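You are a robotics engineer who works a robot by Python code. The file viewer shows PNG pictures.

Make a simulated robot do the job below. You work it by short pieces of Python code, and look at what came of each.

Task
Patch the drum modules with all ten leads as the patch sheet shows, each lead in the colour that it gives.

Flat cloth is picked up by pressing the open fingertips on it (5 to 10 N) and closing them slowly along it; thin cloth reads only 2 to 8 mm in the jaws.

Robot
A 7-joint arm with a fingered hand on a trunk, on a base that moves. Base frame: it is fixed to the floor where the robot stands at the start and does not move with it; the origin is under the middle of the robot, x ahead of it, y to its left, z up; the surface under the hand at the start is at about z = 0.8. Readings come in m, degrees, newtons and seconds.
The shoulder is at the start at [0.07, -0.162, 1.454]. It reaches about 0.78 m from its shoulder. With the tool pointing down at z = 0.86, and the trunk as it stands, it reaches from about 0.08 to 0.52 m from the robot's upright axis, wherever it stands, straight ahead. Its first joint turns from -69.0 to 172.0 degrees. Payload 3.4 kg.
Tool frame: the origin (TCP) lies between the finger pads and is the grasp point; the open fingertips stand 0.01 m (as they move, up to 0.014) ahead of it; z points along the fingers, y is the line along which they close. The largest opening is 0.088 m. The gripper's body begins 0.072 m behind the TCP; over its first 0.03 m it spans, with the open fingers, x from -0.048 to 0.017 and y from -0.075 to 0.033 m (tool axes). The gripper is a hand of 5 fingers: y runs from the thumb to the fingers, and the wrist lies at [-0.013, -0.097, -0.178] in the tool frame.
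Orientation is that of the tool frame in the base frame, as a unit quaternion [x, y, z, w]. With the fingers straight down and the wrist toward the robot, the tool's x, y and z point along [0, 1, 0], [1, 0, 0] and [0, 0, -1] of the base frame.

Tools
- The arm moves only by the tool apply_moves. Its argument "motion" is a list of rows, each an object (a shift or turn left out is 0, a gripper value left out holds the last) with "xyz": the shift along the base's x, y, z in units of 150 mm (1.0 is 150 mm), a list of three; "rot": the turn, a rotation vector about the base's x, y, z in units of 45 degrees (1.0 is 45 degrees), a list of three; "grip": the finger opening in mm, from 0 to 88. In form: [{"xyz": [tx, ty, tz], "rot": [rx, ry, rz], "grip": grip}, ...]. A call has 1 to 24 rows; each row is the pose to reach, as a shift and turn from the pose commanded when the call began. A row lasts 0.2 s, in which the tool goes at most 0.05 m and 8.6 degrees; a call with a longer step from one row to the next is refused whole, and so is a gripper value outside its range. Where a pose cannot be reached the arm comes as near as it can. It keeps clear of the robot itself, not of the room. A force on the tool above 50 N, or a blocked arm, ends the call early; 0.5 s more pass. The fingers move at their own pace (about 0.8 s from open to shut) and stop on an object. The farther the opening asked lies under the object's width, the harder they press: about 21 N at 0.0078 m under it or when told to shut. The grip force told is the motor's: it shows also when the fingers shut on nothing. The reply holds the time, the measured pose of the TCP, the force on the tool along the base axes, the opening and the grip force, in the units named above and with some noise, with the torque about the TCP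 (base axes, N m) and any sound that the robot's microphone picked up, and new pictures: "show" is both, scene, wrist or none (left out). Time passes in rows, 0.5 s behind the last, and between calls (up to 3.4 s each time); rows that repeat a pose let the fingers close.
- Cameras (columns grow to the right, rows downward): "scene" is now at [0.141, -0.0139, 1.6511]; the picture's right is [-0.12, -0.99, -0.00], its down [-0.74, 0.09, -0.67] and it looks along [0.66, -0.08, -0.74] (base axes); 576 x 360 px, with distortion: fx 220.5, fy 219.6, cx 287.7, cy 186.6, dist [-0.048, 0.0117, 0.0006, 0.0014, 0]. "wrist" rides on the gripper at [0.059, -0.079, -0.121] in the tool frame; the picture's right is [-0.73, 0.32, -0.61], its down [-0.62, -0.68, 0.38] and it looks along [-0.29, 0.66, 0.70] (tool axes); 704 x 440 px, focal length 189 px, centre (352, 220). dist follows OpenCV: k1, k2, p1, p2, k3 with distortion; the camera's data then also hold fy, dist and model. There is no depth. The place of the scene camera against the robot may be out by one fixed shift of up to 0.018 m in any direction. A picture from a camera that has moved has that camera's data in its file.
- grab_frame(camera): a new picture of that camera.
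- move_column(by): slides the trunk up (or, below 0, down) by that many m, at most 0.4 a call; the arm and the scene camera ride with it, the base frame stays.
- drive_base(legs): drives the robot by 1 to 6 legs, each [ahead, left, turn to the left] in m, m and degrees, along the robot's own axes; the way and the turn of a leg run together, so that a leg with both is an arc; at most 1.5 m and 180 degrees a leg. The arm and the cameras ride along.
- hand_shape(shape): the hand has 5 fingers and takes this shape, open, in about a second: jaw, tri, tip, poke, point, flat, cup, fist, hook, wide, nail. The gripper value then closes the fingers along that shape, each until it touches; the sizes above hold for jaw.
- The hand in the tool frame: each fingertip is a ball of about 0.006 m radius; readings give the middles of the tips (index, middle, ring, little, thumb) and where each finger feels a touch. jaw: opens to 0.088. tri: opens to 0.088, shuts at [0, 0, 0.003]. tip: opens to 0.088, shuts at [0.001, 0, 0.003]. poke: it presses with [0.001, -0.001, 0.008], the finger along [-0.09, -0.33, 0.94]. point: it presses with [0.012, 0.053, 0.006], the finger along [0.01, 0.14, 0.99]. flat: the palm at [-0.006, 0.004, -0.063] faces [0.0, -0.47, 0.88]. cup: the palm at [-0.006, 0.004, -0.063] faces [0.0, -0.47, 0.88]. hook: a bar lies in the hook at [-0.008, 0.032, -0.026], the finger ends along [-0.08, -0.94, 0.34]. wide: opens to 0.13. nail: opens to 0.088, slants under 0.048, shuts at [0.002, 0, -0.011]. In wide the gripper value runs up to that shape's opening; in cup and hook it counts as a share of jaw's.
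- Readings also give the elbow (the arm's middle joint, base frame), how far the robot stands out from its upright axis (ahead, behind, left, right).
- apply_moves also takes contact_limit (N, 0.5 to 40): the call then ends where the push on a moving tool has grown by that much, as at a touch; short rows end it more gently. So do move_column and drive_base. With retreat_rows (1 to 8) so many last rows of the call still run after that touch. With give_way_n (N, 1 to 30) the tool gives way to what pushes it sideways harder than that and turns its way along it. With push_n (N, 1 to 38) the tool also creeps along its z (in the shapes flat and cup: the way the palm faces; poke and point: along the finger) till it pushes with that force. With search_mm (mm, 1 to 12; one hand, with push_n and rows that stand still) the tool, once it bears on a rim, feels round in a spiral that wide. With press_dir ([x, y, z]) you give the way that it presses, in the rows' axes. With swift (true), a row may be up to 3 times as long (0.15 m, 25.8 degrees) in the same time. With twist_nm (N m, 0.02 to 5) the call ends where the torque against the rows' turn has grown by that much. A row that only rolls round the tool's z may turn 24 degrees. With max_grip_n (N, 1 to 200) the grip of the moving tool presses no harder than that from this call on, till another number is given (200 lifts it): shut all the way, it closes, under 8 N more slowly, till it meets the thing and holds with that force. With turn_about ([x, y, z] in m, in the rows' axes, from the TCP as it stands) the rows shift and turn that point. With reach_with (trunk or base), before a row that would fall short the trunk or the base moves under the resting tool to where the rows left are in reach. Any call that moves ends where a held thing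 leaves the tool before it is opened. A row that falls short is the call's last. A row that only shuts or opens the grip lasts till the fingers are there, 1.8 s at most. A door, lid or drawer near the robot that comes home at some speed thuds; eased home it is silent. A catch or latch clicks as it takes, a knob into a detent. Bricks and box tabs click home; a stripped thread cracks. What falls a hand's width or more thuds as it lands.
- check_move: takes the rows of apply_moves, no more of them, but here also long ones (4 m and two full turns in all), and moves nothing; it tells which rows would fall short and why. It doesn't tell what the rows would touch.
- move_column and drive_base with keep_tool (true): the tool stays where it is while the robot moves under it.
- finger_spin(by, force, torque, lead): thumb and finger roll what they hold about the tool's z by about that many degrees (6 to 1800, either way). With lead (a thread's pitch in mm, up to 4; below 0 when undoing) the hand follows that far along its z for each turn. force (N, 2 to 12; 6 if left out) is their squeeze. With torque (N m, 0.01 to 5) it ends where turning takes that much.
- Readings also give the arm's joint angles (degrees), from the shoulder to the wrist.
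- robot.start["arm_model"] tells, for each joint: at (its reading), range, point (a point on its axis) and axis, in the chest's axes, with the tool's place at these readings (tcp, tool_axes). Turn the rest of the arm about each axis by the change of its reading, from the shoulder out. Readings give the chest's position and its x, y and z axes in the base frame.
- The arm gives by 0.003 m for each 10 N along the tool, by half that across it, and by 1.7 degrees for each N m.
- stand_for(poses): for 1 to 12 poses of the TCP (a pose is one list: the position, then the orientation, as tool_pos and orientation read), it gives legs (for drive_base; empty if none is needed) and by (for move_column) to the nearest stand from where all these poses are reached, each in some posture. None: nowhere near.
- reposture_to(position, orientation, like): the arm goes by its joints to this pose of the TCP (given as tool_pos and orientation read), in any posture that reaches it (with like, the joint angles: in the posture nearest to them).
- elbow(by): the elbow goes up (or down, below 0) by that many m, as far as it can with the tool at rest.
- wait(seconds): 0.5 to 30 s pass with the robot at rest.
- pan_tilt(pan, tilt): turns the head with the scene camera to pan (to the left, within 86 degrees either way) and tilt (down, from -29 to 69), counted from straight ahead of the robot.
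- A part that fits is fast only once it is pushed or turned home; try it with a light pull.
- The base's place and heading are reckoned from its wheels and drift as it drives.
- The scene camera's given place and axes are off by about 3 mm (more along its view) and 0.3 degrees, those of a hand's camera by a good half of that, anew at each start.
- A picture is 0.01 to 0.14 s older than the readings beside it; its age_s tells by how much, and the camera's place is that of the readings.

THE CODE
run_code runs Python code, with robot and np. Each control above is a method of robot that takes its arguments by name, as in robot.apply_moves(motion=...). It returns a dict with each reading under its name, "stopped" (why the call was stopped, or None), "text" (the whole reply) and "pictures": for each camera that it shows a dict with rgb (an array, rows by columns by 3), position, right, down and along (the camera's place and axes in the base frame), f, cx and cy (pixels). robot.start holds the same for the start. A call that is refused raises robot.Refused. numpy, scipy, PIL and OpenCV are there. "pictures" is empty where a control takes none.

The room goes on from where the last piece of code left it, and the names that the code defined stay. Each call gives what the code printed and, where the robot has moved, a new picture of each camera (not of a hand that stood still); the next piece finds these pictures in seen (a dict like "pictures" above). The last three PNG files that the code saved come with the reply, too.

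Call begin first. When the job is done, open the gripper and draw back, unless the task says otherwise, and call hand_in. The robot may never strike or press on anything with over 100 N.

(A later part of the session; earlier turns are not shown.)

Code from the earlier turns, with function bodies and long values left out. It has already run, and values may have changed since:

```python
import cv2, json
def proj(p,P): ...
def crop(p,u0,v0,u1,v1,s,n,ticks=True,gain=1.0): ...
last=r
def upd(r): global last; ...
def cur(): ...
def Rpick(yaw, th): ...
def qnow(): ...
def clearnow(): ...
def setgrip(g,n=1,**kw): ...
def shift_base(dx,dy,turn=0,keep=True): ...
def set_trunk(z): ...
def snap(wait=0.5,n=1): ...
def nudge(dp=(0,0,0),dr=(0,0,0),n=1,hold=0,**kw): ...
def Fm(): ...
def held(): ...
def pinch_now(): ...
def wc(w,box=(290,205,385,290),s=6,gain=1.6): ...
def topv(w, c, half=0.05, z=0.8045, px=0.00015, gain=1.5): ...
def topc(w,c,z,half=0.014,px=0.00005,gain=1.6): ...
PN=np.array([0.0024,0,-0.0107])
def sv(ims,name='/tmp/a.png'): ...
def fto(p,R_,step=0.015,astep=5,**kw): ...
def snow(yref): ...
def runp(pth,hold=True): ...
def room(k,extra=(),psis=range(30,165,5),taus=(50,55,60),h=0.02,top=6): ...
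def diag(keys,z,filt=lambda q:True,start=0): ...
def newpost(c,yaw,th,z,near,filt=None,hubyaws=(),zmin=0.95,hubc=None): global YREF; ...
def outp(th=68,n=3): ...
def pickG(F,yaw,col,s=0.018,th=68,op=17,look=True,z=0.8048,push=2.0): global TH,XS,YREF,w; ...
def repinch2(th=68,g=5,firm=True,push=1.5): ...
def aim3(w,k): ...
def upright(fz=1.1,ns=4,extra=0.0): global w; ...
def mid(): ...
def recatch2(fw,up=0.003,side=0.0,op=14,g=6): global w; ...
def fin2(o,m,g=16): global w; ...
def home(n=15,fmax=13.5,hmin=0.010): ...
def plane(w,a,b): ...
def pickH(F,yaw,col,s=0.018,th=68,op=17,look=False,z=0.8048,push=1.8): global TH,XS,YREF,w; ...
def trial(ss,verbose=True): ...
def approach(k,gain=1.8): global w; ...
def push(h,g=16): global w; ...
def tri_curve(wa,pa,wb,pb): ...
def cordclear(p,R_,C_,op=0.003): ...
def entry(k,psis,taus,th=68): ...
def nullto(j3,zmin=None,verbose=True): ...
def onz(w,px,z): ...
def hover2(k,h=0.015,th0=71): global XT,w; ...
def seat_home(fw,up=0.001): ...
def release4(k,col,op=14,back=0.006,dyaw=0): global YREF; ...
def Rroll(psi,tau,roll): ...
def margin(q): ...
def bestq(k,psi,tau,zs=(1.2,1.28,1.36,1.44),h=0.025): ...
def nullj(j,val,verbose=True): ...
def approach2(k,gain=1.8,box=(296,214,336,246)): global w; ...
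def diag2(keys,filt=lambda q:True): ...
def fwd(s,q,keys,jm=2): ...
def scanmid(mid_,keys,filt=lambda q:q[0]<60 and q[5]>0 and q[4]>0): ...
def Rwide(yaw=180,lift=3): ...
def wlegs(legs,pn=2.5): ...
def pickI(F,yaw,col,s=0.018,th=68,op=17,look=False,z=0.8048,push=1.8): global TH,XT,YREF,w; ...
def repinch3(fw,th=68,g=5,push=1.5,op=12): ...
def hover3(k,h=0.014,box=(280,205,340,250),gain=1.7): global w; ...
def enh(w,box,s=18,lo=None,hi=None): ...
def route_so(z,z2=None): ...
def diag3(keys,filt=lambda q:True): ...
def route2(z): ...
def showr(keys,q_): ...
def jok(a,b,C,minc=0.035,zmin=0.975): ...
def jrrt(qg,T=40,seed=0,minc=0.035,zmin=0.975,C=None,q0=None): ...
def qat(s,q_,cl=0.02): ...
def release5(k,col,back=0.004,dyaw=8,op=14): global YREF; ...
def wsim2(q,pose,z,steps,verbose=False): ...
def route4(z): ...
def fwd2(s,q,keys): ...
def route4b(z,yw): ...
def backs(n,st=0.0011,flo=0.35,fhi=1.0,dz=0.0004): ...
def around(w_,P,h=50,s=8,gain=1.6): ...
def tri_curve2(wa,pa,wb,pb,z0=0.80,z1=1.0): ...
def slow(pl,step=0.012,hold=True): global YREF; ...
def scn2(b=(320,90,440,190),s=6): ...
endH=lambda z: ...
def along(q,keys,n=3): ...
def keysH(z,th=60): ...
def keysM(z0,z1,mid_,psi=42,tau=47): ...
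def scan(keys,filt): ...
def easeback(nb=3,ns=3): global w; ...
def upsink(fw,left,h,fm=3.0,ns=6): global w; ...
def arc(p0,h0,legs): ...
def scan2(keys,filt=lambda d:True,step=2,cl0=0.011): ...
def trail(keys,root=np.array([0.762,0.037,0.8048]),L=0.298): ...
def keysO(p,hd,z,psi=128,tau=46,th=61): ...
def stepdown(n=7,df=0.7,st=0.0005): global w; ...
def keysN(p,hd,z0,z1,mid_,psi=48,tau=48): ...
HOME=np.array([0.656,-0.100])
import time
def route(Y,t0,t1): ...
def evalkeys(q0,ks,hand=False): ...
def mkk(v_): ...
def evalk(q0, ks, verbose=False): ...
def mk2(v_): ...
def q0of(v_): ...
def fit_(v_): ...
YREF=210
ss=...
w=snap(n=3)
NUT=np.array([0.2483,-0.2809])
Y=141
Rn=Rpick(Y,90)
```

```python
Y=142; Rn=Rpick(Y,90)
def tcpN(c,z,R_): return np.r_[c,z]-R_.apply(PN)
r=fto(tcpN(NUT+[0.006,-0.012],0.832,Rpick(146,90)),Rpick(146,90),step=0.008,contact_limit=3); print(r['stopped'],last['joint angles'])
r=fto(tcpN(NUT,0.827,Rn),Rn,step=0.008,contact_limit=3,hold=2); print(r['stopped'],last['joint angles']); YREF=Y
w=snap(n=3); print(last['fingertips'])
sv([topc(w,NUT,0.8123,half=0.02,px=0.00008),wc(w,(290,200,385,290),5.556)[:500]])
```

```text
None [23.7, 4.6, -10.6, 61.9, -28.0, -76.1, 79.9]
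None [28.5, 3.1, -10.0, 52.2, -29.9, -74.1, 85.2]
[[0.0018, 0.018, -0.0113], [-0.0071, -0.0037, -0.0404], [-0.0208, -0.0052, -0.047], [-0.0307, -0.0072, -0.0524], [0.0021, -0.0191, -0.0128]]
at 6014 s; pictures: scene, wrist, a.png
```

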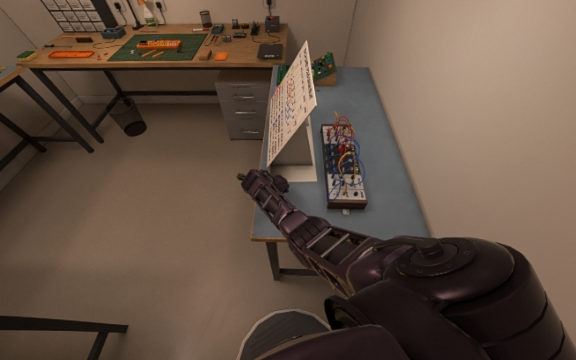

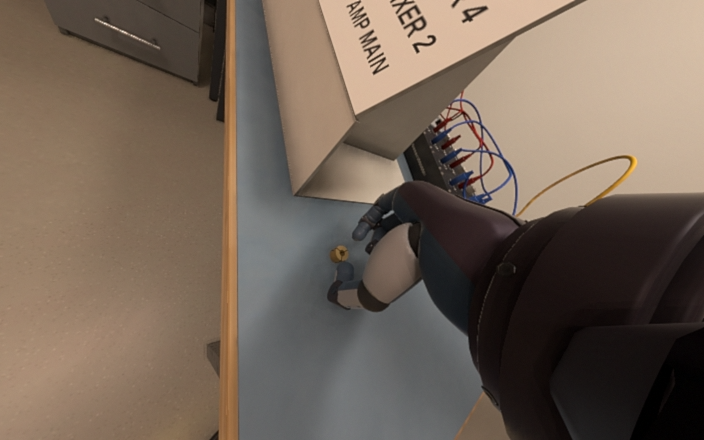

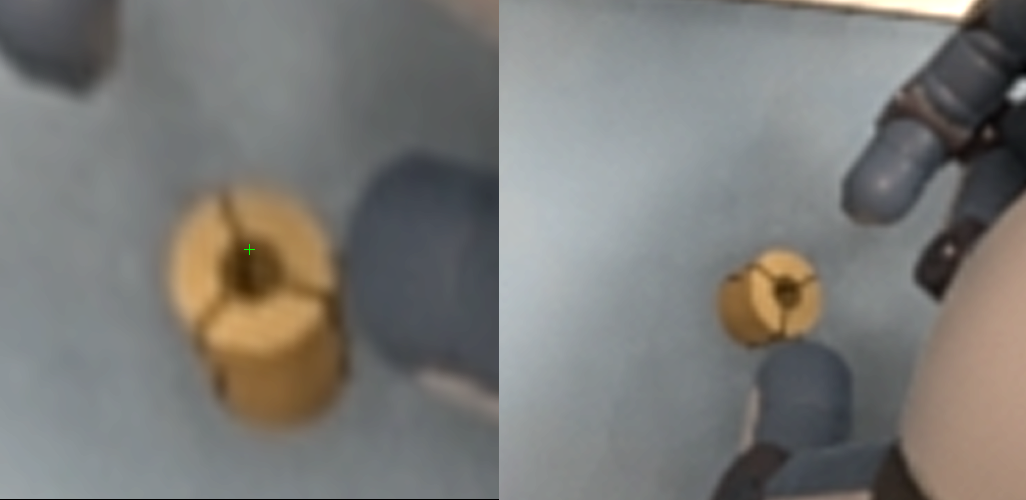

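```python
NUT=np.array([0.2477,-0.2807])
r=fto(tcpN(NUT,0.818,Rn),Rn,step=0.005,contact_limit=2.5,hold=2); print(r['stopped'])
r=nudge([0,0,-0.016],n=8,contact_limit=2.0); print(r['stopped'],np.round(cur()[0]+cur()[1].apply(PN),4))
w1=snap(n=2)
zt=(cur()[0]+cur()[1].apply(PN))[2]
if zt<0.809:
    nudge([0,0,0.0012],hold=2)
    upd(robot.apply_moves(motion=[{'grip':0}]*4,max_grip_n=5)); print('w %.1f f %.1f'%(last['grip_width']*1000,last['grasp_force']),np.round(Fm(),1))
    w2=snap(n=2); ZG=(cur()[0]+cur()[1].apply(PN))[2]
    r=nudge([0,0,0.012],n=3,hold=2); print('w %.1f f %.1f'%(last['grip_width']*1000,last['grasp_force']),ZG)
    w3=snap(n=2); sv([wc(x,(310,215,385,290),6) for x in (w1,w2,w3)])
```

```text
None
stopped in row 8: the force on the tool changed by as much as was asked; the commanded pose now lies on the row's line, as far along as the tool got [ 0.2482 -0.2774  0.8065]
w 7.9 f 3.5 [-0.  -0.   0.4]
w 7.2 f 3.9 0.808207568510309
at 6022 s; pictures: scene, wrist, a.png
```

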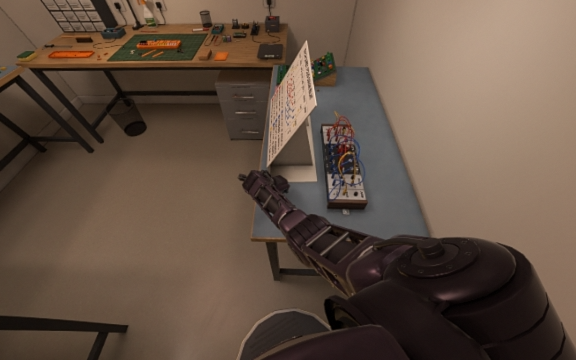

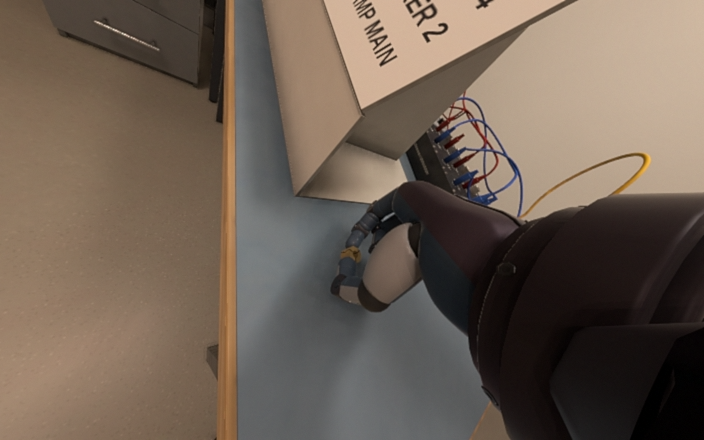

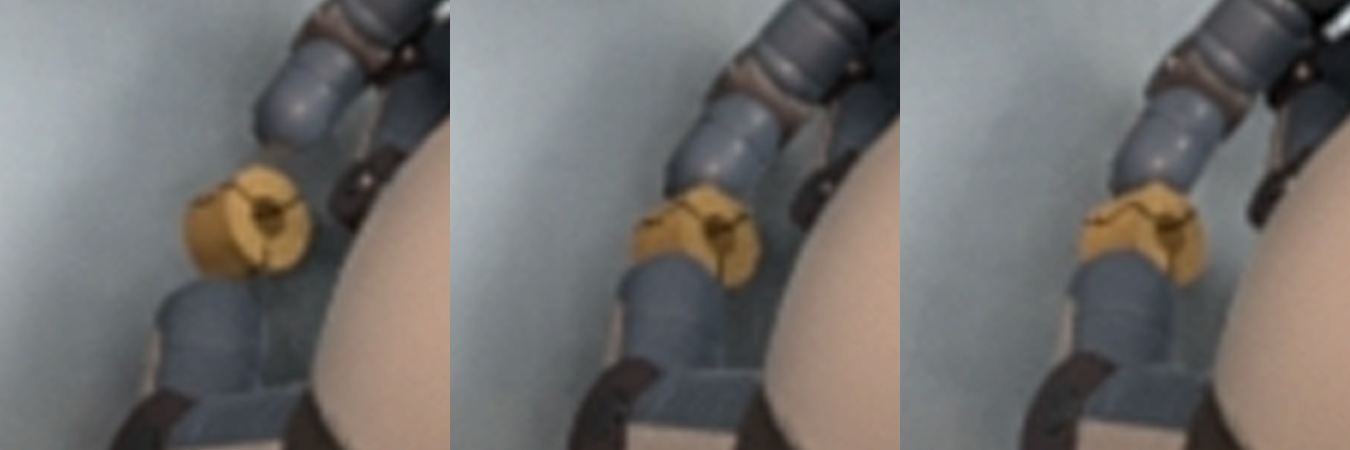

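```python
s=snow(YREF); print(np.round(s,3),held()); B=list(last['robot x, y, heading']); print(B)
def mk3(v_):
    t0=v_[0]; B2=list(v_[7:10]); t1=v_[12]; Yf=Y+45
    return [[*s,*B],[0.262,-0.305,0.83,150,90,s[5],*B],[0.262,-0.305,0.83,150,90,t0,*B],[0.30,-0.35,0.84,(150+v_[1])/2,90,t0,*B],[0.41,-0.388,0.865,v_[1],v_[2],t0,*B],[0.56,-0.388,0.865,v_[3],v_[4],t0,*B],[0.672,-0.36,0.85,v_[5],v_[6],t0,*B],
            [0.672,-0.36,0.85,v_[5],v_[6],t0,*B2],[0.678,v_[13],0.84,v_[10],v_[11],t0,*B2],[0.678,v_[13],0.84,v_[10],v_[11],t1,*B2],[0.662,-0.10,0.825,Yf,90,t1,*B2],[*HOME,0.806,Yf,90,t1,*B2]]
lo=np.array([1.32,160,88,160,88,160,88,0.34,-0.78,105,165,88,1.24,-0.28]); hi=np.array([1.42,205,100,210,100,210,100,0.46,-0.712,150,205,104,1.38,-0.14])
q0=qnow(); rng=np.random.default_rng(2)
v0=np.array([1.35,178,90,200,93,172,90,0.381,-0.712,130,195,102,1.34,-0.19]); pop=[(evalk(q0,mk3(v0))[0],v0)]*5; print(pop[0][0]); t0=time.time()
while time.time()-t0<40:
    i=rng.integers(len(pop)); v_=np.clip(pop[i][1]+(hi-lo)*rng.normal(0,0.18,len(lo))*(rng.random(len(lo))<0.35),lo,hi); f_=evalk(q0,mk3(v_))[0]
    if f_>pop[i][0]: pop[i]=(f_,v_)
pop.sort(key=lambda a:-a[0]); print([round(float(a[0]),1) for a in pop]); KB=mk3(pop[0][1]); evalk(q0,KB,True);
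```

```text
[  0.248  -0.281   0.818 141.825  89.817   1.323] True
[0.3384, -0.8613, 122.6]
3.380873875971585
[6.2, 6.2, 6.2, 6.2, 5.2]
   [0.262, -0.305, 0.83, 150.0, 90.0, 1.323, 0.338, -0.861, 122.6] m 6 arm 39 j6 74 [19, 5, -9, 69, -28, -75, 75]
   [0.262, -0.305, 0.83, 150.0, 90.0, 1.33, 0.338, -0.861, 122.6] m 7 arm 37 j6 73 [19, 4, -8, 67, -29, -73, 75]
   [0.3, -0.35, 0.84, 158.122, 90.0, 1.33, 0.338, -0.861, 122.6] m 7 arm 43 j6 74 [5, 7, -5, 88, -25, -74, 64]
   [0.41, -0.388, 0.865, 166.244, 90.0, 1.33, 0.338, -0.861, 122.6] m 8 arm 41 j6 70 [-15, 16, 6, 109, -10, -70, 50]
   [0.56, -0.388, 0.865, 198.297, 90.708, 1.33, 0.338, -0.861, 122.6] m 15 arm 38 j6 27 [-42, 51, 12, 98, 34, -27, 26]
   [0.672, -0.36, 0.85, 176.564, 95.512, 1.33, 0.338, -0.861, 122.6] m 24 arm 39 j6 28 [-37, 46, 19, 82, 30, -31, 31]
   [0.672, -0.36, 0.85, 176.564, 95.512, 1.33, 0.411, -0.712, 131.557] m 9 arm 27 j6 32 [-57, 12, 33, 110, 10, -33, 34]
   [0.678, -0.238, 0.84, 172.423, 99.52, 1.33, 0.411, -0.712, 131.557] m 11 arm 33 j6 35 [-38, 25, 33, 95, 11, -45, 33]
   [0.678, -0.238, 0.84, 172.423, 99.52, 1.34, 0.411, -0.712, 131.557] m 28 arm 45 j6 43 [-37, 25, 32, 93, 10, -43, 33]
   [0.662, -0.1, 0.825, 187.0, 90.0, 1.34, 0.411, -0.712, 131.557] m 30 arm 38 j6 19 [-12, 52, -1, 49, 75, -19, -9]
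   [0.656, -0.1, 0.806, 187.0, 90.0, 1.34, 0.411, -0.712, 131.557] m 40 arm 62 j6 18 [-7, 49, -2, 42, 81, -18, -20]
at 6022 s; pictures: none, as the robot has not moved
```

```python
t0=s[5]; ims=[]
for t in ([0.262,-0.305,0.828,151,90,t0],[0.30,-0.355,0.83,162,90,t0],[0.41,-0.395,0.845,172,90,t0]):
    ok=slow([t],step=0.012); ims.append(wc(snap(n=1),(310,215,385,290),5))
    if not ok: break
sv(ims)
```

```text
[0.262, -0.305, 0.828, 151.0, 90.0, 1.323] w 7.7 f 2.9 F [ 0.2 -0.2 -0.8] [19, 6, -11, 68, -26, -74, 75] 0.060 
   [0.3, -0.355, 0.83, 162.0, 90.0, 1.323] w 6.9 f 3.5 F [-0.3  0.5 -0.1] [4, 12, -11, 89, -20, -73, 66] 0.119 
   [0.41, -0.395, 0.845, 172.0, 90.0, 1.323] w 7.6 f 2.8 F [ 0.6 -0.4  0.3] [-16, 27, -4, 106, -7, -66, 60] 0.153
at 6035 s; pictures: scene, wrist, a.png
```

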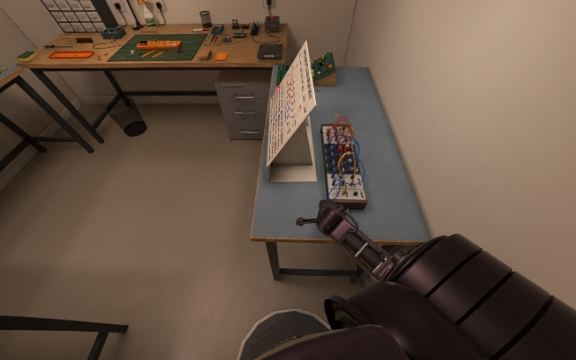

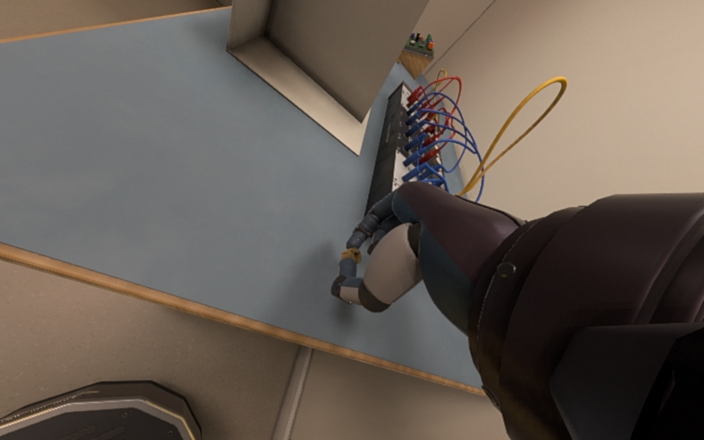

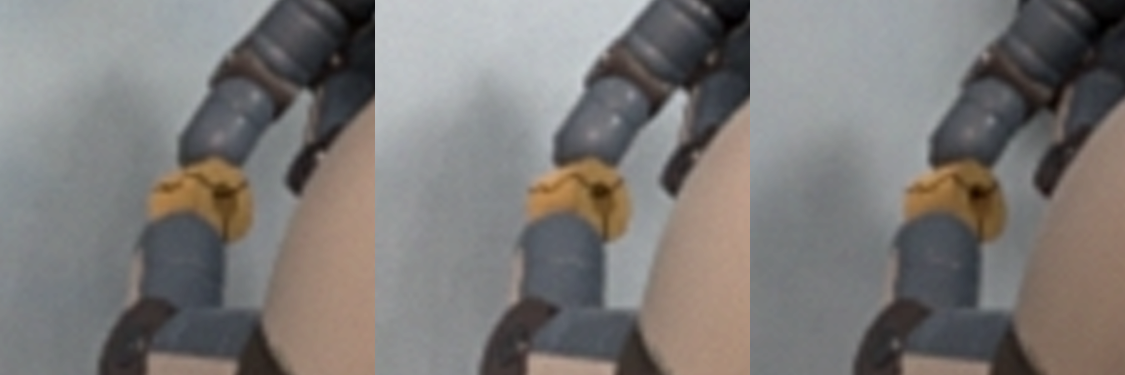

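```python
ss=[[0.48,-0.397,0.852,182,90,t0],[0.56,-0.397,0.852,190,90,t0],[0.665,-0.37,0.835,177,93,t0]]
ok=trial(ss); ims=[]
if ok:
  for t in ss:
    ok=slow([t],step=0.012); ims.append(wc(snap(n=1),(310,215,385,290),5))
    if not ok: break
  sv(ims)
```

```text
[0.48, -0.397, 0.852, 182.0, 90.0, 1.323] m 17 arm 81 hand 25 case [-28, 40, 2, 107, 7, -51, 54]
    [0.56, -0.397, 0.852, 190.0, 90.0, 1.323] m 24 arm 35 hand 30 case [-42, 52, 8, 100, 19, -30, 50]
    [0.665, -0.37, 0.835, 177.0, 93.0, 1.323] m 23 arm 33 hand 22 case [-41, 54, 9, 81, 24, -23, 51]
   [0.48, -0.397, 0.852, 182.0, 90.0, 1.323] w 7.6 f 2.7 F [-0.4  0.5  1. ] [-29, 41, 2, 107, 7, -50, 55] 0.083 
   [0.56, -0.397, 0.852, 190.0, 90.0, 1.323] w 7.6 f 3.3 F [0.4 0.1 0.2] [-42, 52, 8, 100, 18, -30, 50] 0.034 
   [0.665, -0.37, 0.835, 177.0, 93.0, 1.323] w 7.6 f 3.6 F [ 0.5  1.1 -0.3] [-40, 54, 10, 82, 24, -24, 51] 0.035
at 6049 s; pictures: scene, wrist, a.png
```

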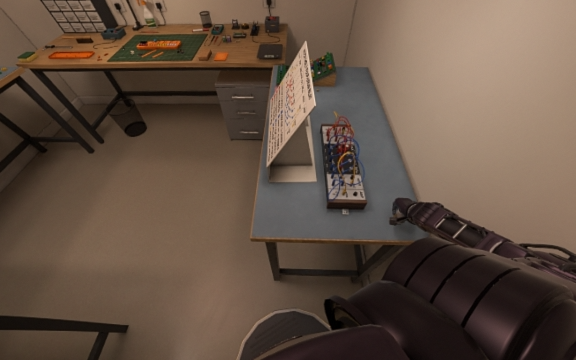

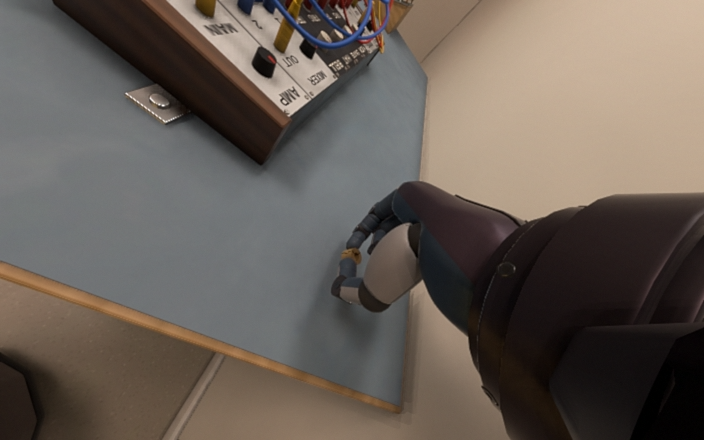

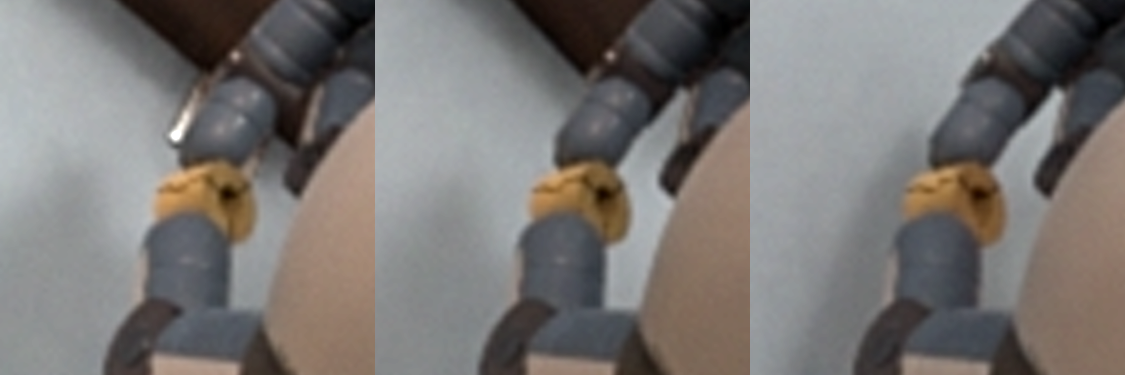

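```python
slow([[0.667,-0.36,0.818,177,90,t0]],step=0.008)
w=snap(n=4); p,R_=cur(); c=p+R_.apply(PN)
def drawcol(w,c,tilt,axis,box=(330,235,372,275),s=14,off=(0,0,0)):
    im=crop(w,*box,s,None,gain=1.8,ticks=False); from scipy.spatial.transform import Rotation as Ro
    Rt=Ro.from_rotvec(np.radians(tilt)*np.array(axis)); a=np.radians(np.arange(0,361,15))
    for z,r_ in ((0.004,0.0066),(-0.007,0.0056)):
        P=c+np.array(off)+Rt.apply(np.c_[r_*np.cos(a),r_*np.sin(a),np.full(len(a),z)]); uv=(proj(w,P)-box[:2])*s
        cv2.polylines(im,[uv.astype(np.int32)],False,(0,255,0),1)
    cv2.putText(im,str(tilt),(5,20),0,0.7,(255,255,0),2); return im
sv([drawcol(w,c,t_,R_.apply([0,1,0])) for t_ in (-20,0,20)])
```

```text
[0.667, -0.36, 0.818, 177.0, 90.0, 1.323] w 8.2 f 3.0 F [0.  0.1 0. ] [-35, 56, 2, 74, 30, -16, 49] 0.038
at 6051 s; pictures: scene, wrist, a.png
```

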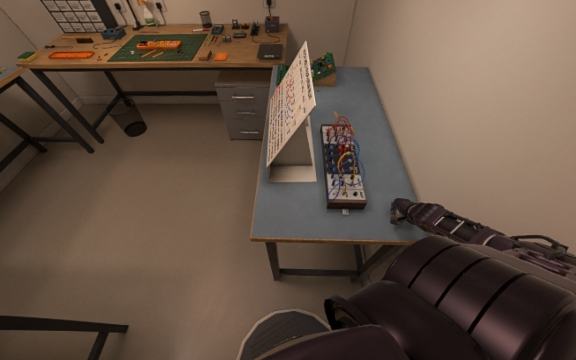

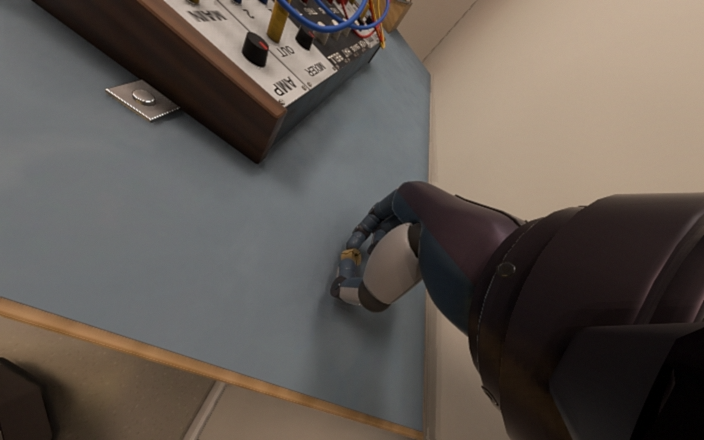

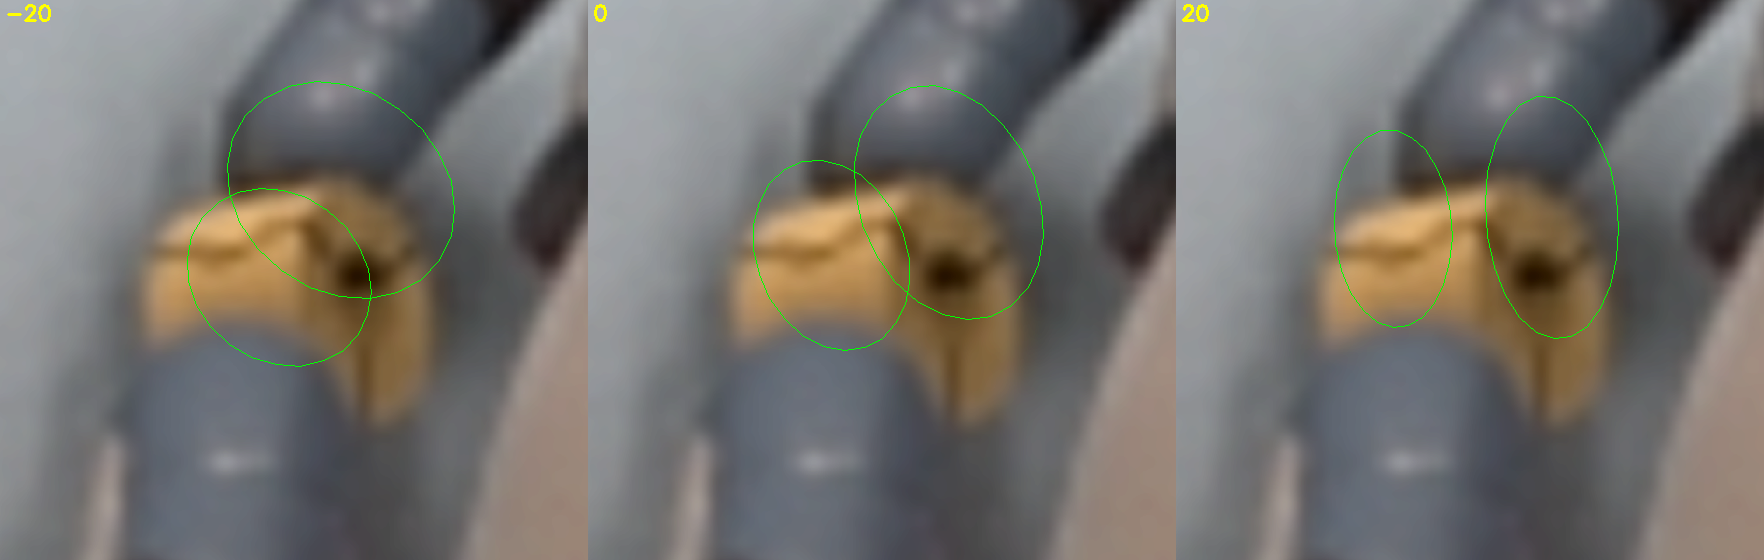

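```python
ok=slow([[0.667,-0.36,0.816,177,100,t0]],step=0.008); w0=snap(n=2)
r=nudge([0,0,-0.014],n=8,contact_limit=1.6); print(r['stopped'],np.round(cur()[0]+cur()[1].apply(PN),4),np.round(Fm(),1)); w1=snap(n=2)
sv([wc(x,(325,230,375,280),10) for x in (w0,w1)])
```

```text
[0.667, -0.36, 0.816, 177.0, 100.0, 1.323] w 7.9 f 2.8 F [ 0.7 -0.1  0.2] [-33, 50, 7, 79, 15, -30, 49] 0.054 
stopped in row 8: the force on the tool changed by as much as was asked; the commanded pose now lies on the row's line, as far along as the tool got [ 0.6661 -0.3577  0.8075] [-0.4  0.3 -0.3]
at 6055 s; pictures: scene, wrist, a.png
```

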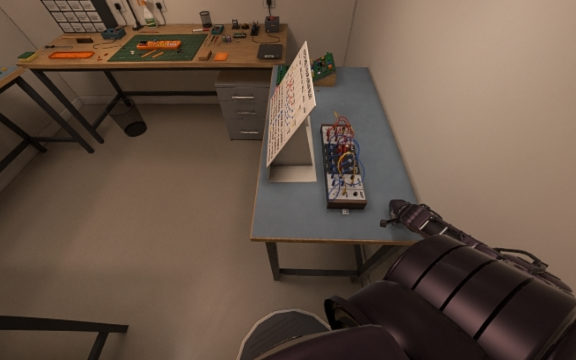

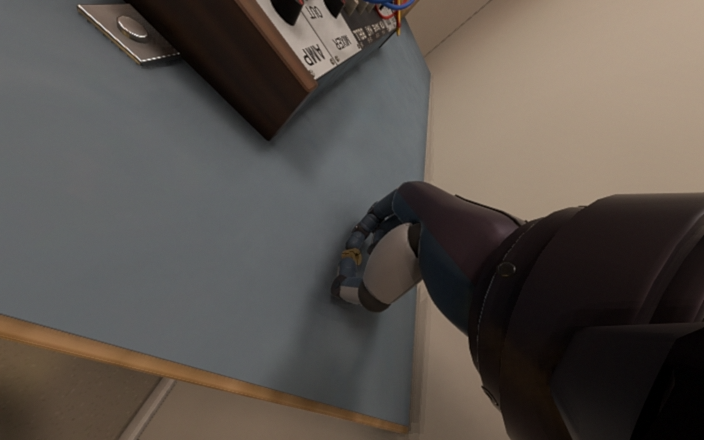

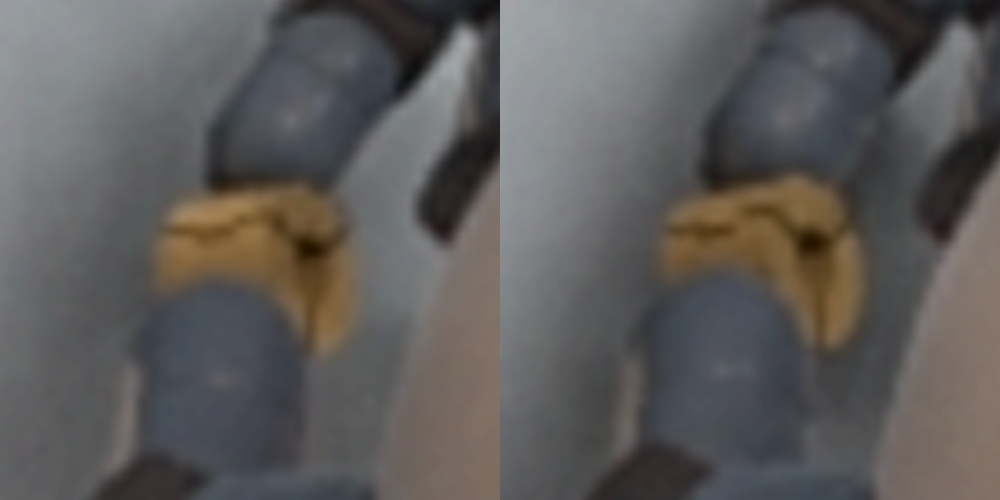

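```python
for g_ in (12,16,24): setgrip(g_,n=2)
w1=snap(n=2); nudge([0,0,0.028],n=5,hold=2,contact_limit=3); w=snap(n=3); C2=np.array([0.6661,-0.3600])
sv([wc(w1,(320,225,380,285),8.34)[:500],topc(w,C2,0.8113,half=0.02,px=0.00008)])
```

```text
at 6061 s; pictures: scene, wrist, a.png
```

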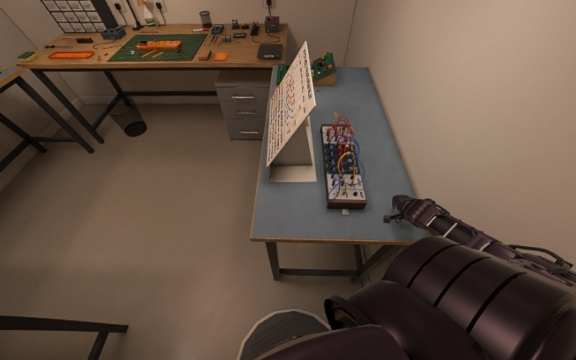

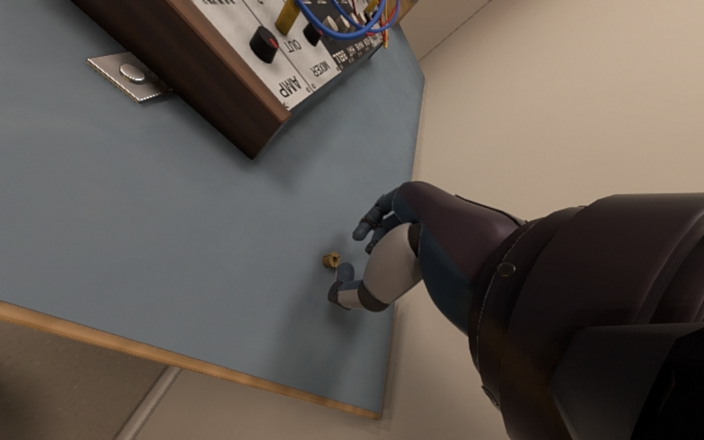

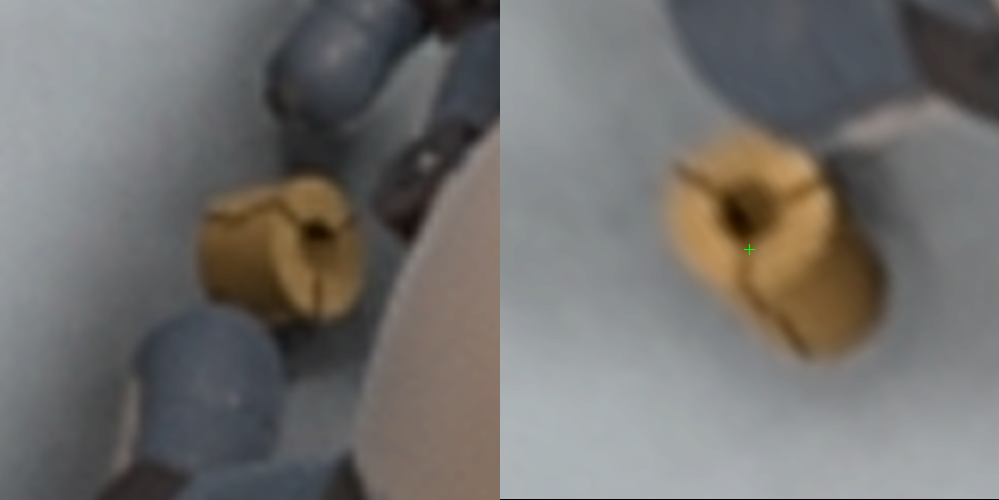

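```python
C2=np.array([0.6693,-0.360]); YREF=177; s=snow(YREF); B=list(last['robot x, y, heading']); q0=qnow(); print(np.round(s,3),last['joint angles'])
def mk4(v_):
    B2=list(v_[0:3]); Y_=v_[3]; th=v_[4]; t0=v_[5]; t1=v_[6]
    return [[*s,*B],[*C2,0.85,Y_,th,s[5],*B],[*C2,0.85,Y_,th,t0,*B],[*C2,0.85,Y_,th,t0,*B2],[*C2,0.806,Y_,th,t0,*B2],[*C2,0.82,Y_,th,t0,*B2],[0.675,v_[7],0.82,Y_+4,th,t0,*B2],[0.675,v_[7],0.82,Y_+4,th,t1,*B2],[0.660,-0.10,0.818,Y_+8,th,t1,*B2],[*HOME,0.806,Y_+8,th,t1,*B2]]
lo=np.array([0.34,-0.79,110,168,88,1.27,1.24,-0.28]); hi=np.array([0.46,-0.715,145,200,96,1.40,1.38,-0.14])
v0=np.array([0.411,-0.715,131,178,92,1.33,1.33,-0.22]); pop=[(evalk(q0,mk4(v0))[0],v0)]*4; print(pop[0][0]); t0=time.time()
while time.time()-t0<30:
    i=rng.integers(len(pop)); v_=np.clip(pop[i][1]+(hi-lo)*rng.normal(0,0.18,len(lo))*(rng.random(len(lo))<0.4),lo,hi); f_=evalk(q0,mk4(v_))[0]
    if f_>pop[i][0]: pop[i]=(f_,v_)
pop.sort(key=lambda a:-a[0]); print([round(float(a[0]),1) for a in pop]); KB=mk4(pop[0][1]); evalk(q0,KB,True);
```

```text
[  0.667  -0.36    0.834 177.012  99.983   1.324] [-36.2, 51.4, 9.8, 82.7, 16.7, -31.7, 49.3]
0.28092172870983756
[17.3, 13.7, 9.5, 8.9]
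   [0.669, -0.36, 0.85, 168.0, 96.0, 1.324, 0.338, -0.861, 122.6] m 28 arm 43 j6 34 [-38, 50, 15, 86, 19, -37, 54]
   [0.669, -0.36, 0.85, 168.0, 96.0, 1.39, 0.338, -0.861, 122.6] m 32 arm 54 j6 27 [-25, 44, 6, 68, 15, -27, 51]
   [0.669, -0.36, 0.85, 168.0, 96.0, 1.39, 0.34, -0.719, 110.0] m 29 arm 57 j6 28 [-37, 34, 8, 92, 0, -32, 51]
   [0.669, -0.36, 0.806, 168.0, 96.0, 1.39, 0.34, -0.719, 110.0] m 31 arm 65 j6 25 [-30, 31, 5, 79, -4, -25, 51]
   [0.669, -0.36, 0.82, 168.0, 96.0, 1.39, 0.34, -0.719, 110.0] m 33 arm 73 j6 26 [-33, 32, 6, 83, -3, -27, 51]
   [0.675, -0.189, 0.82, 172.0, 96.0, 1.39, 0.34, -0.719, 110.0] m 36 arm 70 j6 18 [7, 42, -23, 46, 26, -18, 34]
   [0.675, -0.189, 0.82, 172.0, 96.0, 1.314, 0.34, -0.719, 110.0] m 47 arm 46 j6 23 [-5, 53, -14, 72, 24, -34, 42]
   [0.66, -0.1, 0.818, 176.0, 96.0, 1.314, 0.34, -0.719, 110.0] m 39 arm 55 j6 27 [24, 45, -30, 41, 44, -27, 13]
   [0.656, -0.1, 0.806, 176.0, 96.0, 1.314, 0.34, -0.719, 110.0] m 34 arm 95 j6 24 [26, 43, -31, 36, 46, -24, 10]
at 6061 s; pictures: none, as the robot has not moved
```

```python
def mk4(v_):
    B2=list(v_[0:3]); Y_=v_[3]; th=v_[4]; t0=v_[5]; t1=v_[6]; Yp=v_[8]
    return [[*s,*B],[*C2,0.85,Yp,96,s[5],*B],[*C2,0.85,Yp,96,t0,*B],[*C2,0.85,Yp,96,t0,*B2],[*C2,0.83,Y_,th,t0,*B2],[*C2,0.806,Y_,th,t0,*B2],[*C2,0.82,Y_,th,t0,*B2],[0.68,v_[7],0.82,Y_+4,th,t0,*B2],[0.68,v_[7],0.82,Y_+4,th,t1,*B2],[0.668,-0.10,0.818,Y_+8,th,t1,*B2],[*HOME,0.806,Y_+8,th,t1,*B2]]
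lo=np.array([0.26,-0.79,85,186,88,1.15,1.10,-0.30,168]); hi=np.array([0.46,-0.715,145,205,93,1.40,1.38,-0.14,190])
pop=[]
for v0 in ([0.34,-0.719,110,186,92,1.30,1.25,-0.22,175],[0.34,-0.74,100,186,92,1.25,1.2,-0.22,175],[0.40,-0.76,120,186,92,1.28,1.2,-0.22,175],[0.30,-0.719,100,186,92,1.25,1.18,-0.25,175]):
    v0=np.array(v0,float); pop.append((evalk(q0,mk4(v0))[0],v0))
print([round(float(a[0]),1) for a in pop]); t0=time.time()
while time.time()-t0<50:
    i=rng.integers(len(pop)); v_=np.clip(pop[i][1]+(hi-lo)*rng.normal(0,0.12,len(lo))*(rng.random(len(lo))<0.4),lo,hi); f_=evalk(q0,mk4(v_))[0]
    if f_>pop[i][0]: pop[i]=(f_,v_)
pop.sort(key=lambda a:-a[0]); print([round(float(a[0]),1) for a in pop]); KB=mk4(pop[0][1]); evalk(q0,KB,True);
def ray_(w,uv):
    d=np.array(w['along'])+(uv[0]-w['cx'])/w['f']*np.array(w['right'])+(uv[1]-w['cy'])/w['f']*np.array(w['down']); return np.array(w['position']),d
for uv in ((383,10),(398,8)):
    o,d=ray_(w,uv); print([np.round(o+d*(y_-o[1])/d[1],3).tolist() for y_ in (-0.28,-0.22,-0.15)])
```

```text
[-4.9, -14.5, -20.8, -3.6]
[7.7, 6.4, 4.1, 1.4]
   [0.669, -0.36, 0.85, 173.344, 96.0, 1.324, 0.338, -0.861, 122.6] m 26 arm 37 j6 31 [-40, 53, 13, 85, 22, -31, 52]
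   [0.669, -0.36, 0.85, 173.344, 96.0, 1.283, 0.338, -0.861, 122.6] m 16 arm 21 j6 33 [-50, 56, 22, 93, 25, -35, 53]
   [0.669, -0.36, 0.85, 173.344, 96.0, 1.283, 0.285, -0.755, 103.327] m 17 arm 21 j6 35 [-44, 59, 11, 102, 22, -35, 48]
   [0.669, -0.36, 0.83, 186.0, 93.0, 1.283, 0.285, -0.755, 103.327] m 22 arm 19 j6 16 [-43, 67, 1, 93, 30, -16, 41]
   [0.669, -0.36, 0.806, 186.0, 93.0, 1.283, 0.285, -0.755, 103.327] m 27 arm 23 j6 14 [-35, 65, -7, 88, 30, -14, 39]
   [0.669, -0.36, 0.82, 186.0, 93.0, 1.283, 0.285, -0.755, 103.327] m 27 arm 22 j6 14 [-39, 67, -3, 91, 30, -15, 40]
   [0.68, -0.179, 0.82, 190.0, 93.0, 1.283, 0.285, -0.755, 103.327] m 34 arm 23 j6 10 [30, 55, -48, 40, 103, -26, -41]
   [0.68, -0.179, 0.82, 190.0, 93.0, 1.152, 0.285, -0.755, 103.327] m 46 arm 40 j6 25 [36, 76, -55, 71, 87, -32, -7]
   [0.668, -0.1, 0.818, 194.0, 93.0, 1.152, 0.285, -0.755, 103.327] m 33 arm 46 j6 35 [53, 55, -51, 35, 91, -44, -36]
   [0.656, -0.1, 0.806, 194.0, 93.0, 1.152, 0.285, -0.755, 103.327] m 34 arm 56 j6 42 [52, 54, -52, 37, 90, -42, -33]
[[0.568, -0.28, 0.911], [0.561, -0.22, 0.903], [0.552, -0.15, 0.892]]
[[0.572, -0.28, 0.918], [0.567, -0.22, 0.912], [0.561, -0.15, 0.905]]
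at 6061 s; pictures: none, as the robot has not moved
```

```python
sc=robot.grab_frame(camera='scene'); sc=sc['pictures']['scene'] if 'pictures' in sc else sc
sv([topv(sc,(0.54,-0.13),0.22,z_,0.0008,1.6) for z_ in (0.90,0.95,1.0)])
```

```text
at 6061 s; pictures: a.png
```

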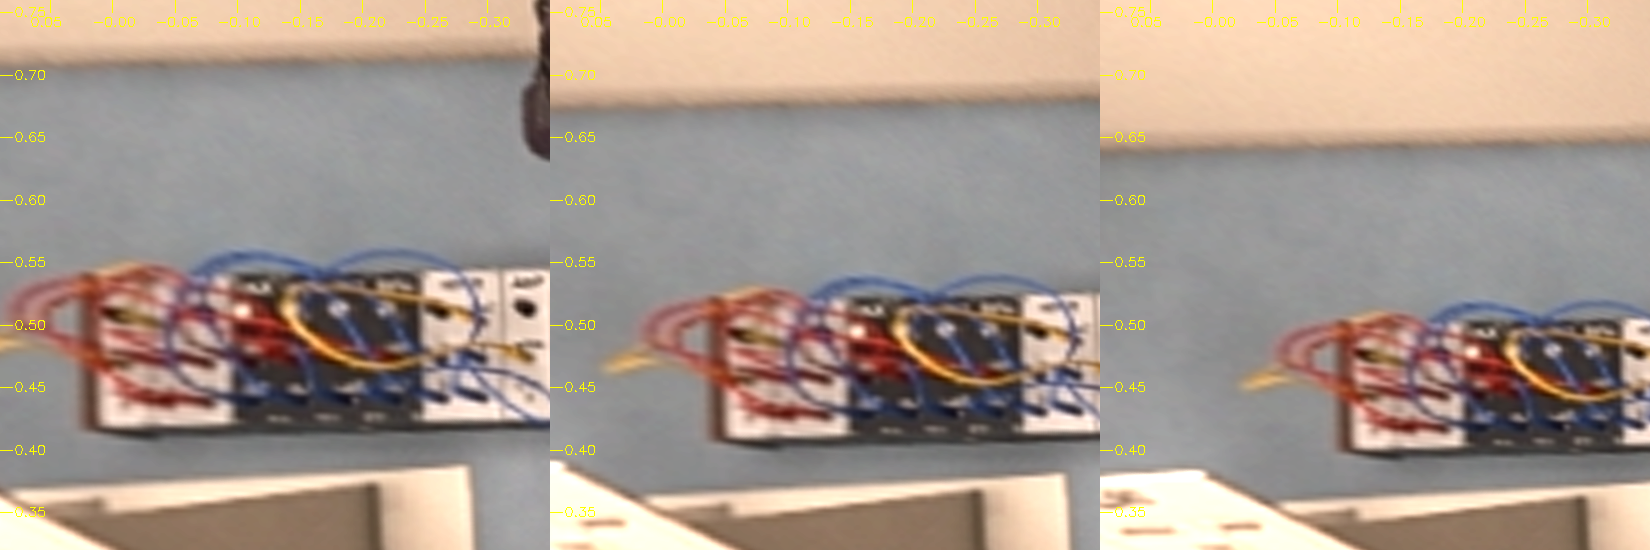

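```python
lo=np.array([0.26,-0.79,90,176,88,1.20,1.18,-0.30,168]); hi=np.array([0.46,-0.715,145,205,93,1.40,1.38,-0.14,190])
pop=[]
for v0 in ([0.34,-0.719,110,176,93,1.36,1.28,-0.24,170],[0.31,-0.73,105,176,93,1.33,1.24,-0.24,170],[0.285,-0.755,103,176,93,1.3,1.2,-0.2,170]):
    v0=np.array(v0,float); pop.append((evalk(q0,mk4(v0))[0],v0))
print([round(float(a[0]),1) for a in pop]); t0=time.time()
while time.time()-t0<30:
    i=rng.integers(len(pop)); v_=np.clip(pop[i][1]+(hi-lo)*rng.normal(0,0.12,len(lo))*(rng.random(len(lo))<0.4),lo,hi); f_=evalk(q0,mk4(v_))[0]
    if f_>pop[i][0]: pop[i]=(f_,v_)
pop.sort(key=lambda a:-a[0]); print([round(float(a[0]),1) for a in pop]); KB=mk4(pop[0][1]); evalk(q0,KB,True);
```

```text
[-1.7, 2.4, 12.1]
[13.8, 12.2, 11.8]
   [0.669, -0.36, 0.85, 170.0, 96.0, 1.324, 0.338, -0.861, 122.6] m 27 arm 41 j6 33 [-39, 51, 15, 85, 20, -35, 53]
   [0.669, -0.36, 0.85, 170.0, 96.0, 1.314, 0.338, -0.861, 122.6] m 25 arm 36 j6 35 [-41, 52, 16, 88, 21, -36, 54]
   [0.669, -0.36, 0.85, 170.0, 96.0, 1.314, 0.295, -0.738, 105.0] m 24 arm 34 j6 36 [-42, 51, 11, 101, 15, -36, 49]
   [0.669, -0.36, 0.83, 176.0, 92.315, 1.314, 0.295, -0.738, 105.0] m 24 arm 35 j6 23 [-41, 55, 5, 93, 20, -23, 46]
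   [0.669, -0.36, 0.806, 176.0, 92.315, 1.314, 0.295, -0.738, 105.0] m 27 arm 40 j6 21 [-36, 52, 0, 88, 19, -21, 45]
   [0.669, -0.36, 0.82, 176.0, 92.315, 1.314, 0.295, -0.738, 105.0] m 27 arm 39 j6 21 [-39, 54, 3, 91, 20, -22, 46]
   [0.68, -0.18, 0.82, 180.0, 92.315, 1.314, 0.295, -0.738, 105.0] m 32 arm 38 j6 16 [22, 56, -47, 46, 82, -17, -9]
   [0.68, -0.18, 0.82, 180.0, 92.315, 1.24, 0.295, -0.738, 105.0] m 53 arm 48 j6 19 [20, 69, -47, 67, 65, -23, 18]
   [0.668, -0.1, 0.818, 184.0, 92.315, 1.24, 0.295, -0.738, 105.0] m 28 arm 58 j6 25 [42, 50, -45, 30, 86, -32, -28]
   [0.656, -0.1, 0.806, 184.0, 92.315, 1.24, 0.295, -0.738, 105.0] m 28 arm 70 j6 31 [41, 48, -45, 30, 85, -31, -26]
at 6061 s; pictures: none, as the robot has not moved
```

```python
slow([[*C2,0.86,170,96,s[5]]],hold=False)
s=snow(YREF); q0=qnow(); B2=[0.295,-0.738,105]
fa=evalk(q0,[[*s,*B],[*s,B2[0],B2[1],B[2]],[*s,*B2]],True)[0]; fb=evalk(q0,[[*s,*B],[*s,B[0],B[1],B2[2]],[*s,*B2]],True)[0]; print(fa,fb)
if fa>8:
    shift_base(B2[0]-B[0],B2[1]-B[1]); print(clearnow())
    if not last['stopped']: shift_base(0,0,turn=B2[2]-last['robot x, y, heading'][2]); print(clearnow())
print(np.round(snow(YREF),3),last['joint angles'])
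w=snap(n=3); sv([topc(w,C2,0.8113,half=0.02,px=0.00008)])
```

```text
[0.669, -0.36, 0.86, 170.0, 96.0, 1.324] w 23.4 f 0.0 F [ 0.2 -0.6 -0.5] [-41, 52, 16, 89, 21, -37, 53] 0.037 
   [0.668, -0.36, 0.863, 170.22, 96.236, 1.324, 0.295, -0.738, 122.6] m 4 arm 38 j6 28 [-62, 36, 30, 99, 16, -28, 49]
   [0.668, -0.36, 0.863, 170.22, 96.236, 1.324, 0.295, -0.738, 105.0] m 8 arm 50 j6 30 [-42, 47, 14, 102, 17, -38, 43]
   [0.668, -0.36, 0.863, 170.22, 96.236, 1.324, 0.338, -0.861, 105.0] m 32 arm 28 j6 39 [-8, 51, -9, 87, 20, -45, 42]
   [0.668, -0.36, 0.863, 170.22, 96.236, 1.324, 0.295, -0.738, 105.0] m 23 arm 27 j6 36 [-43, 52, 10, 102, 13, -36, 52]
3.7303873645856607 10.795989268824325
[  0.668  -0.36    0.863 170.22   96.236   1.324] [-41.0, 52.0, 16.5, 88.6, 21.1, -37.2, 53.2]
at 6063 s; pictures: scene, wrist, a.png
```

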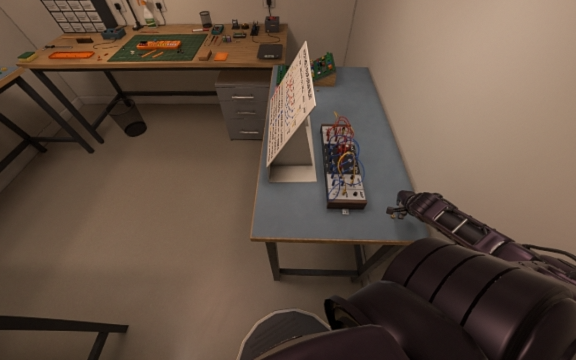

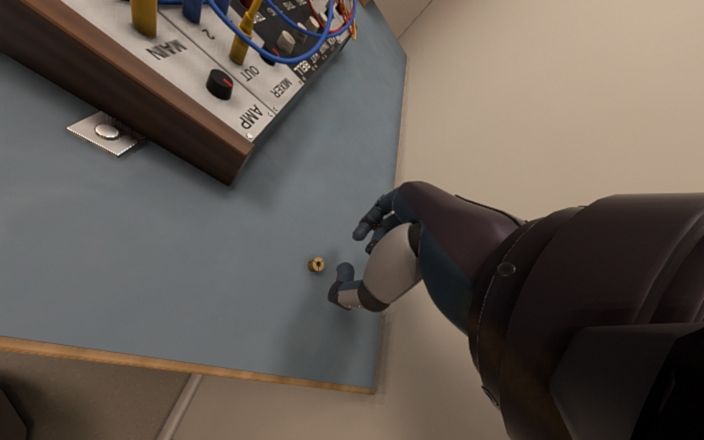

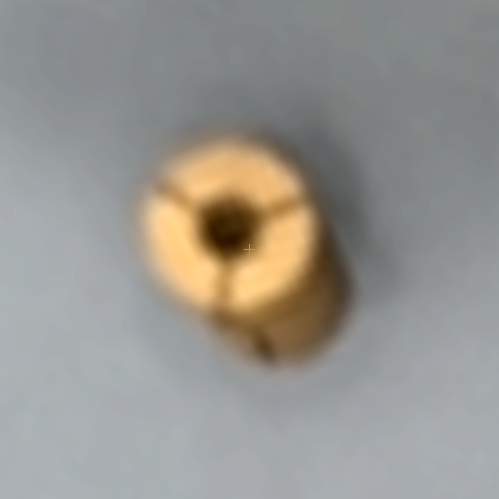

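```python
Bm=[(B[0]+B2[0])/2-0.005,(B[1]+B2[1])/2]
fc=evalk(q0,[[*s,*B],[*s,*Bm,B[2]],[*s,*Bm,B2[2]],[*s,*B2]],True)[0]; print(fc)
if fc>8:
    shift_base(Bm[0]-B[0],Bm[1]-B[1]); print(clearnow())
    if not last['stopped'] and clearnow()>0.02: shift_base(0,0,turn=B2[2]-last['robot x, y, heading'][2]); print(clearnow())
    if not last['stopped'] and clearnow()>0.02: b_=last['robot x, y, heading']; shift_base(B2[0]-b_[0],B2[1]-b_[1]); print(clearnow())
print(np.round(snow(YREF),3),last['joint angles'])
w=snap(n=3); sv([topc(w,C2,0.8113,half=0.02,px=0.00008)])
```

```text
[0.668, -0.36, 0.863, 170.22, 96.236, 1.324, 0.312, -0.8, 122.6] m 12 arm 38 j6 32 [-54, 45, 25, 95, 18, -32, 53]
   [0.668, -0.36, 0.863, 170.22, 96.236, 1.324, 0.312, -0.8, 105.0] m 17 arm 34 j6 35 [-26, 53, 2, 95, 19, -41, 46]
   [0.668, -0.36, 0.863, 170.22, 96.236, 1.324, 0.295, -0.738, 105.0] m 23 arm 35 j6 37 [-43, 51, 11, 102, 15, -37, 49]
11.64108124144658
base [0.311, -0.8029, 122.7] None
t 6064.9 p [0.6718, -0.3579, 0.8524] F [1.0, -0.4, 0.4] grip 0.0234 0.1 J [-54.0, 45.4, 24.8, 94.6, 18.1, -32.7, 52.9] elb [0.6842, -0.6619, 1.1822] chest z 1.3237 clr 0.051 
0.05080000000000001
base [0.3148, -0.8042, 105.4] None
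t 6068.0 p [0.6673, -0.354, 0.8515] F [-0.2, 0.0, 0.2] grip 0.0234 0.1 J [-24.8, 51.9, 1.4, 94.9, 18.8, -42.7, 44.4] elb [0.6967, -0.6806, 1.1396] chest z 1.3237 clr 0.038 
0.038300000000000056
base [0.293, -0.7376, 105.7] None
t 6070.1 p [0.6676, -0.3557, 0.8526] F [-0.7, -0.2, 0.4] grip 0.0234 0.0 J [-42.4, 49.4, 12.0, 102.0, 15.4, -37.8, 46.7] elb [0.6886, -0.6727, 1.1589] chest z 1.3254 clr 0.046 
0.04640000000000005
[  0.664  -0.358   0.863 170.904  96.352   1.325] [-42.4, 49.4, 12.0, 102.0, 15.4, -37.8, 46.7]
at 6071 s; pictures: scene, wrist, a.png
```

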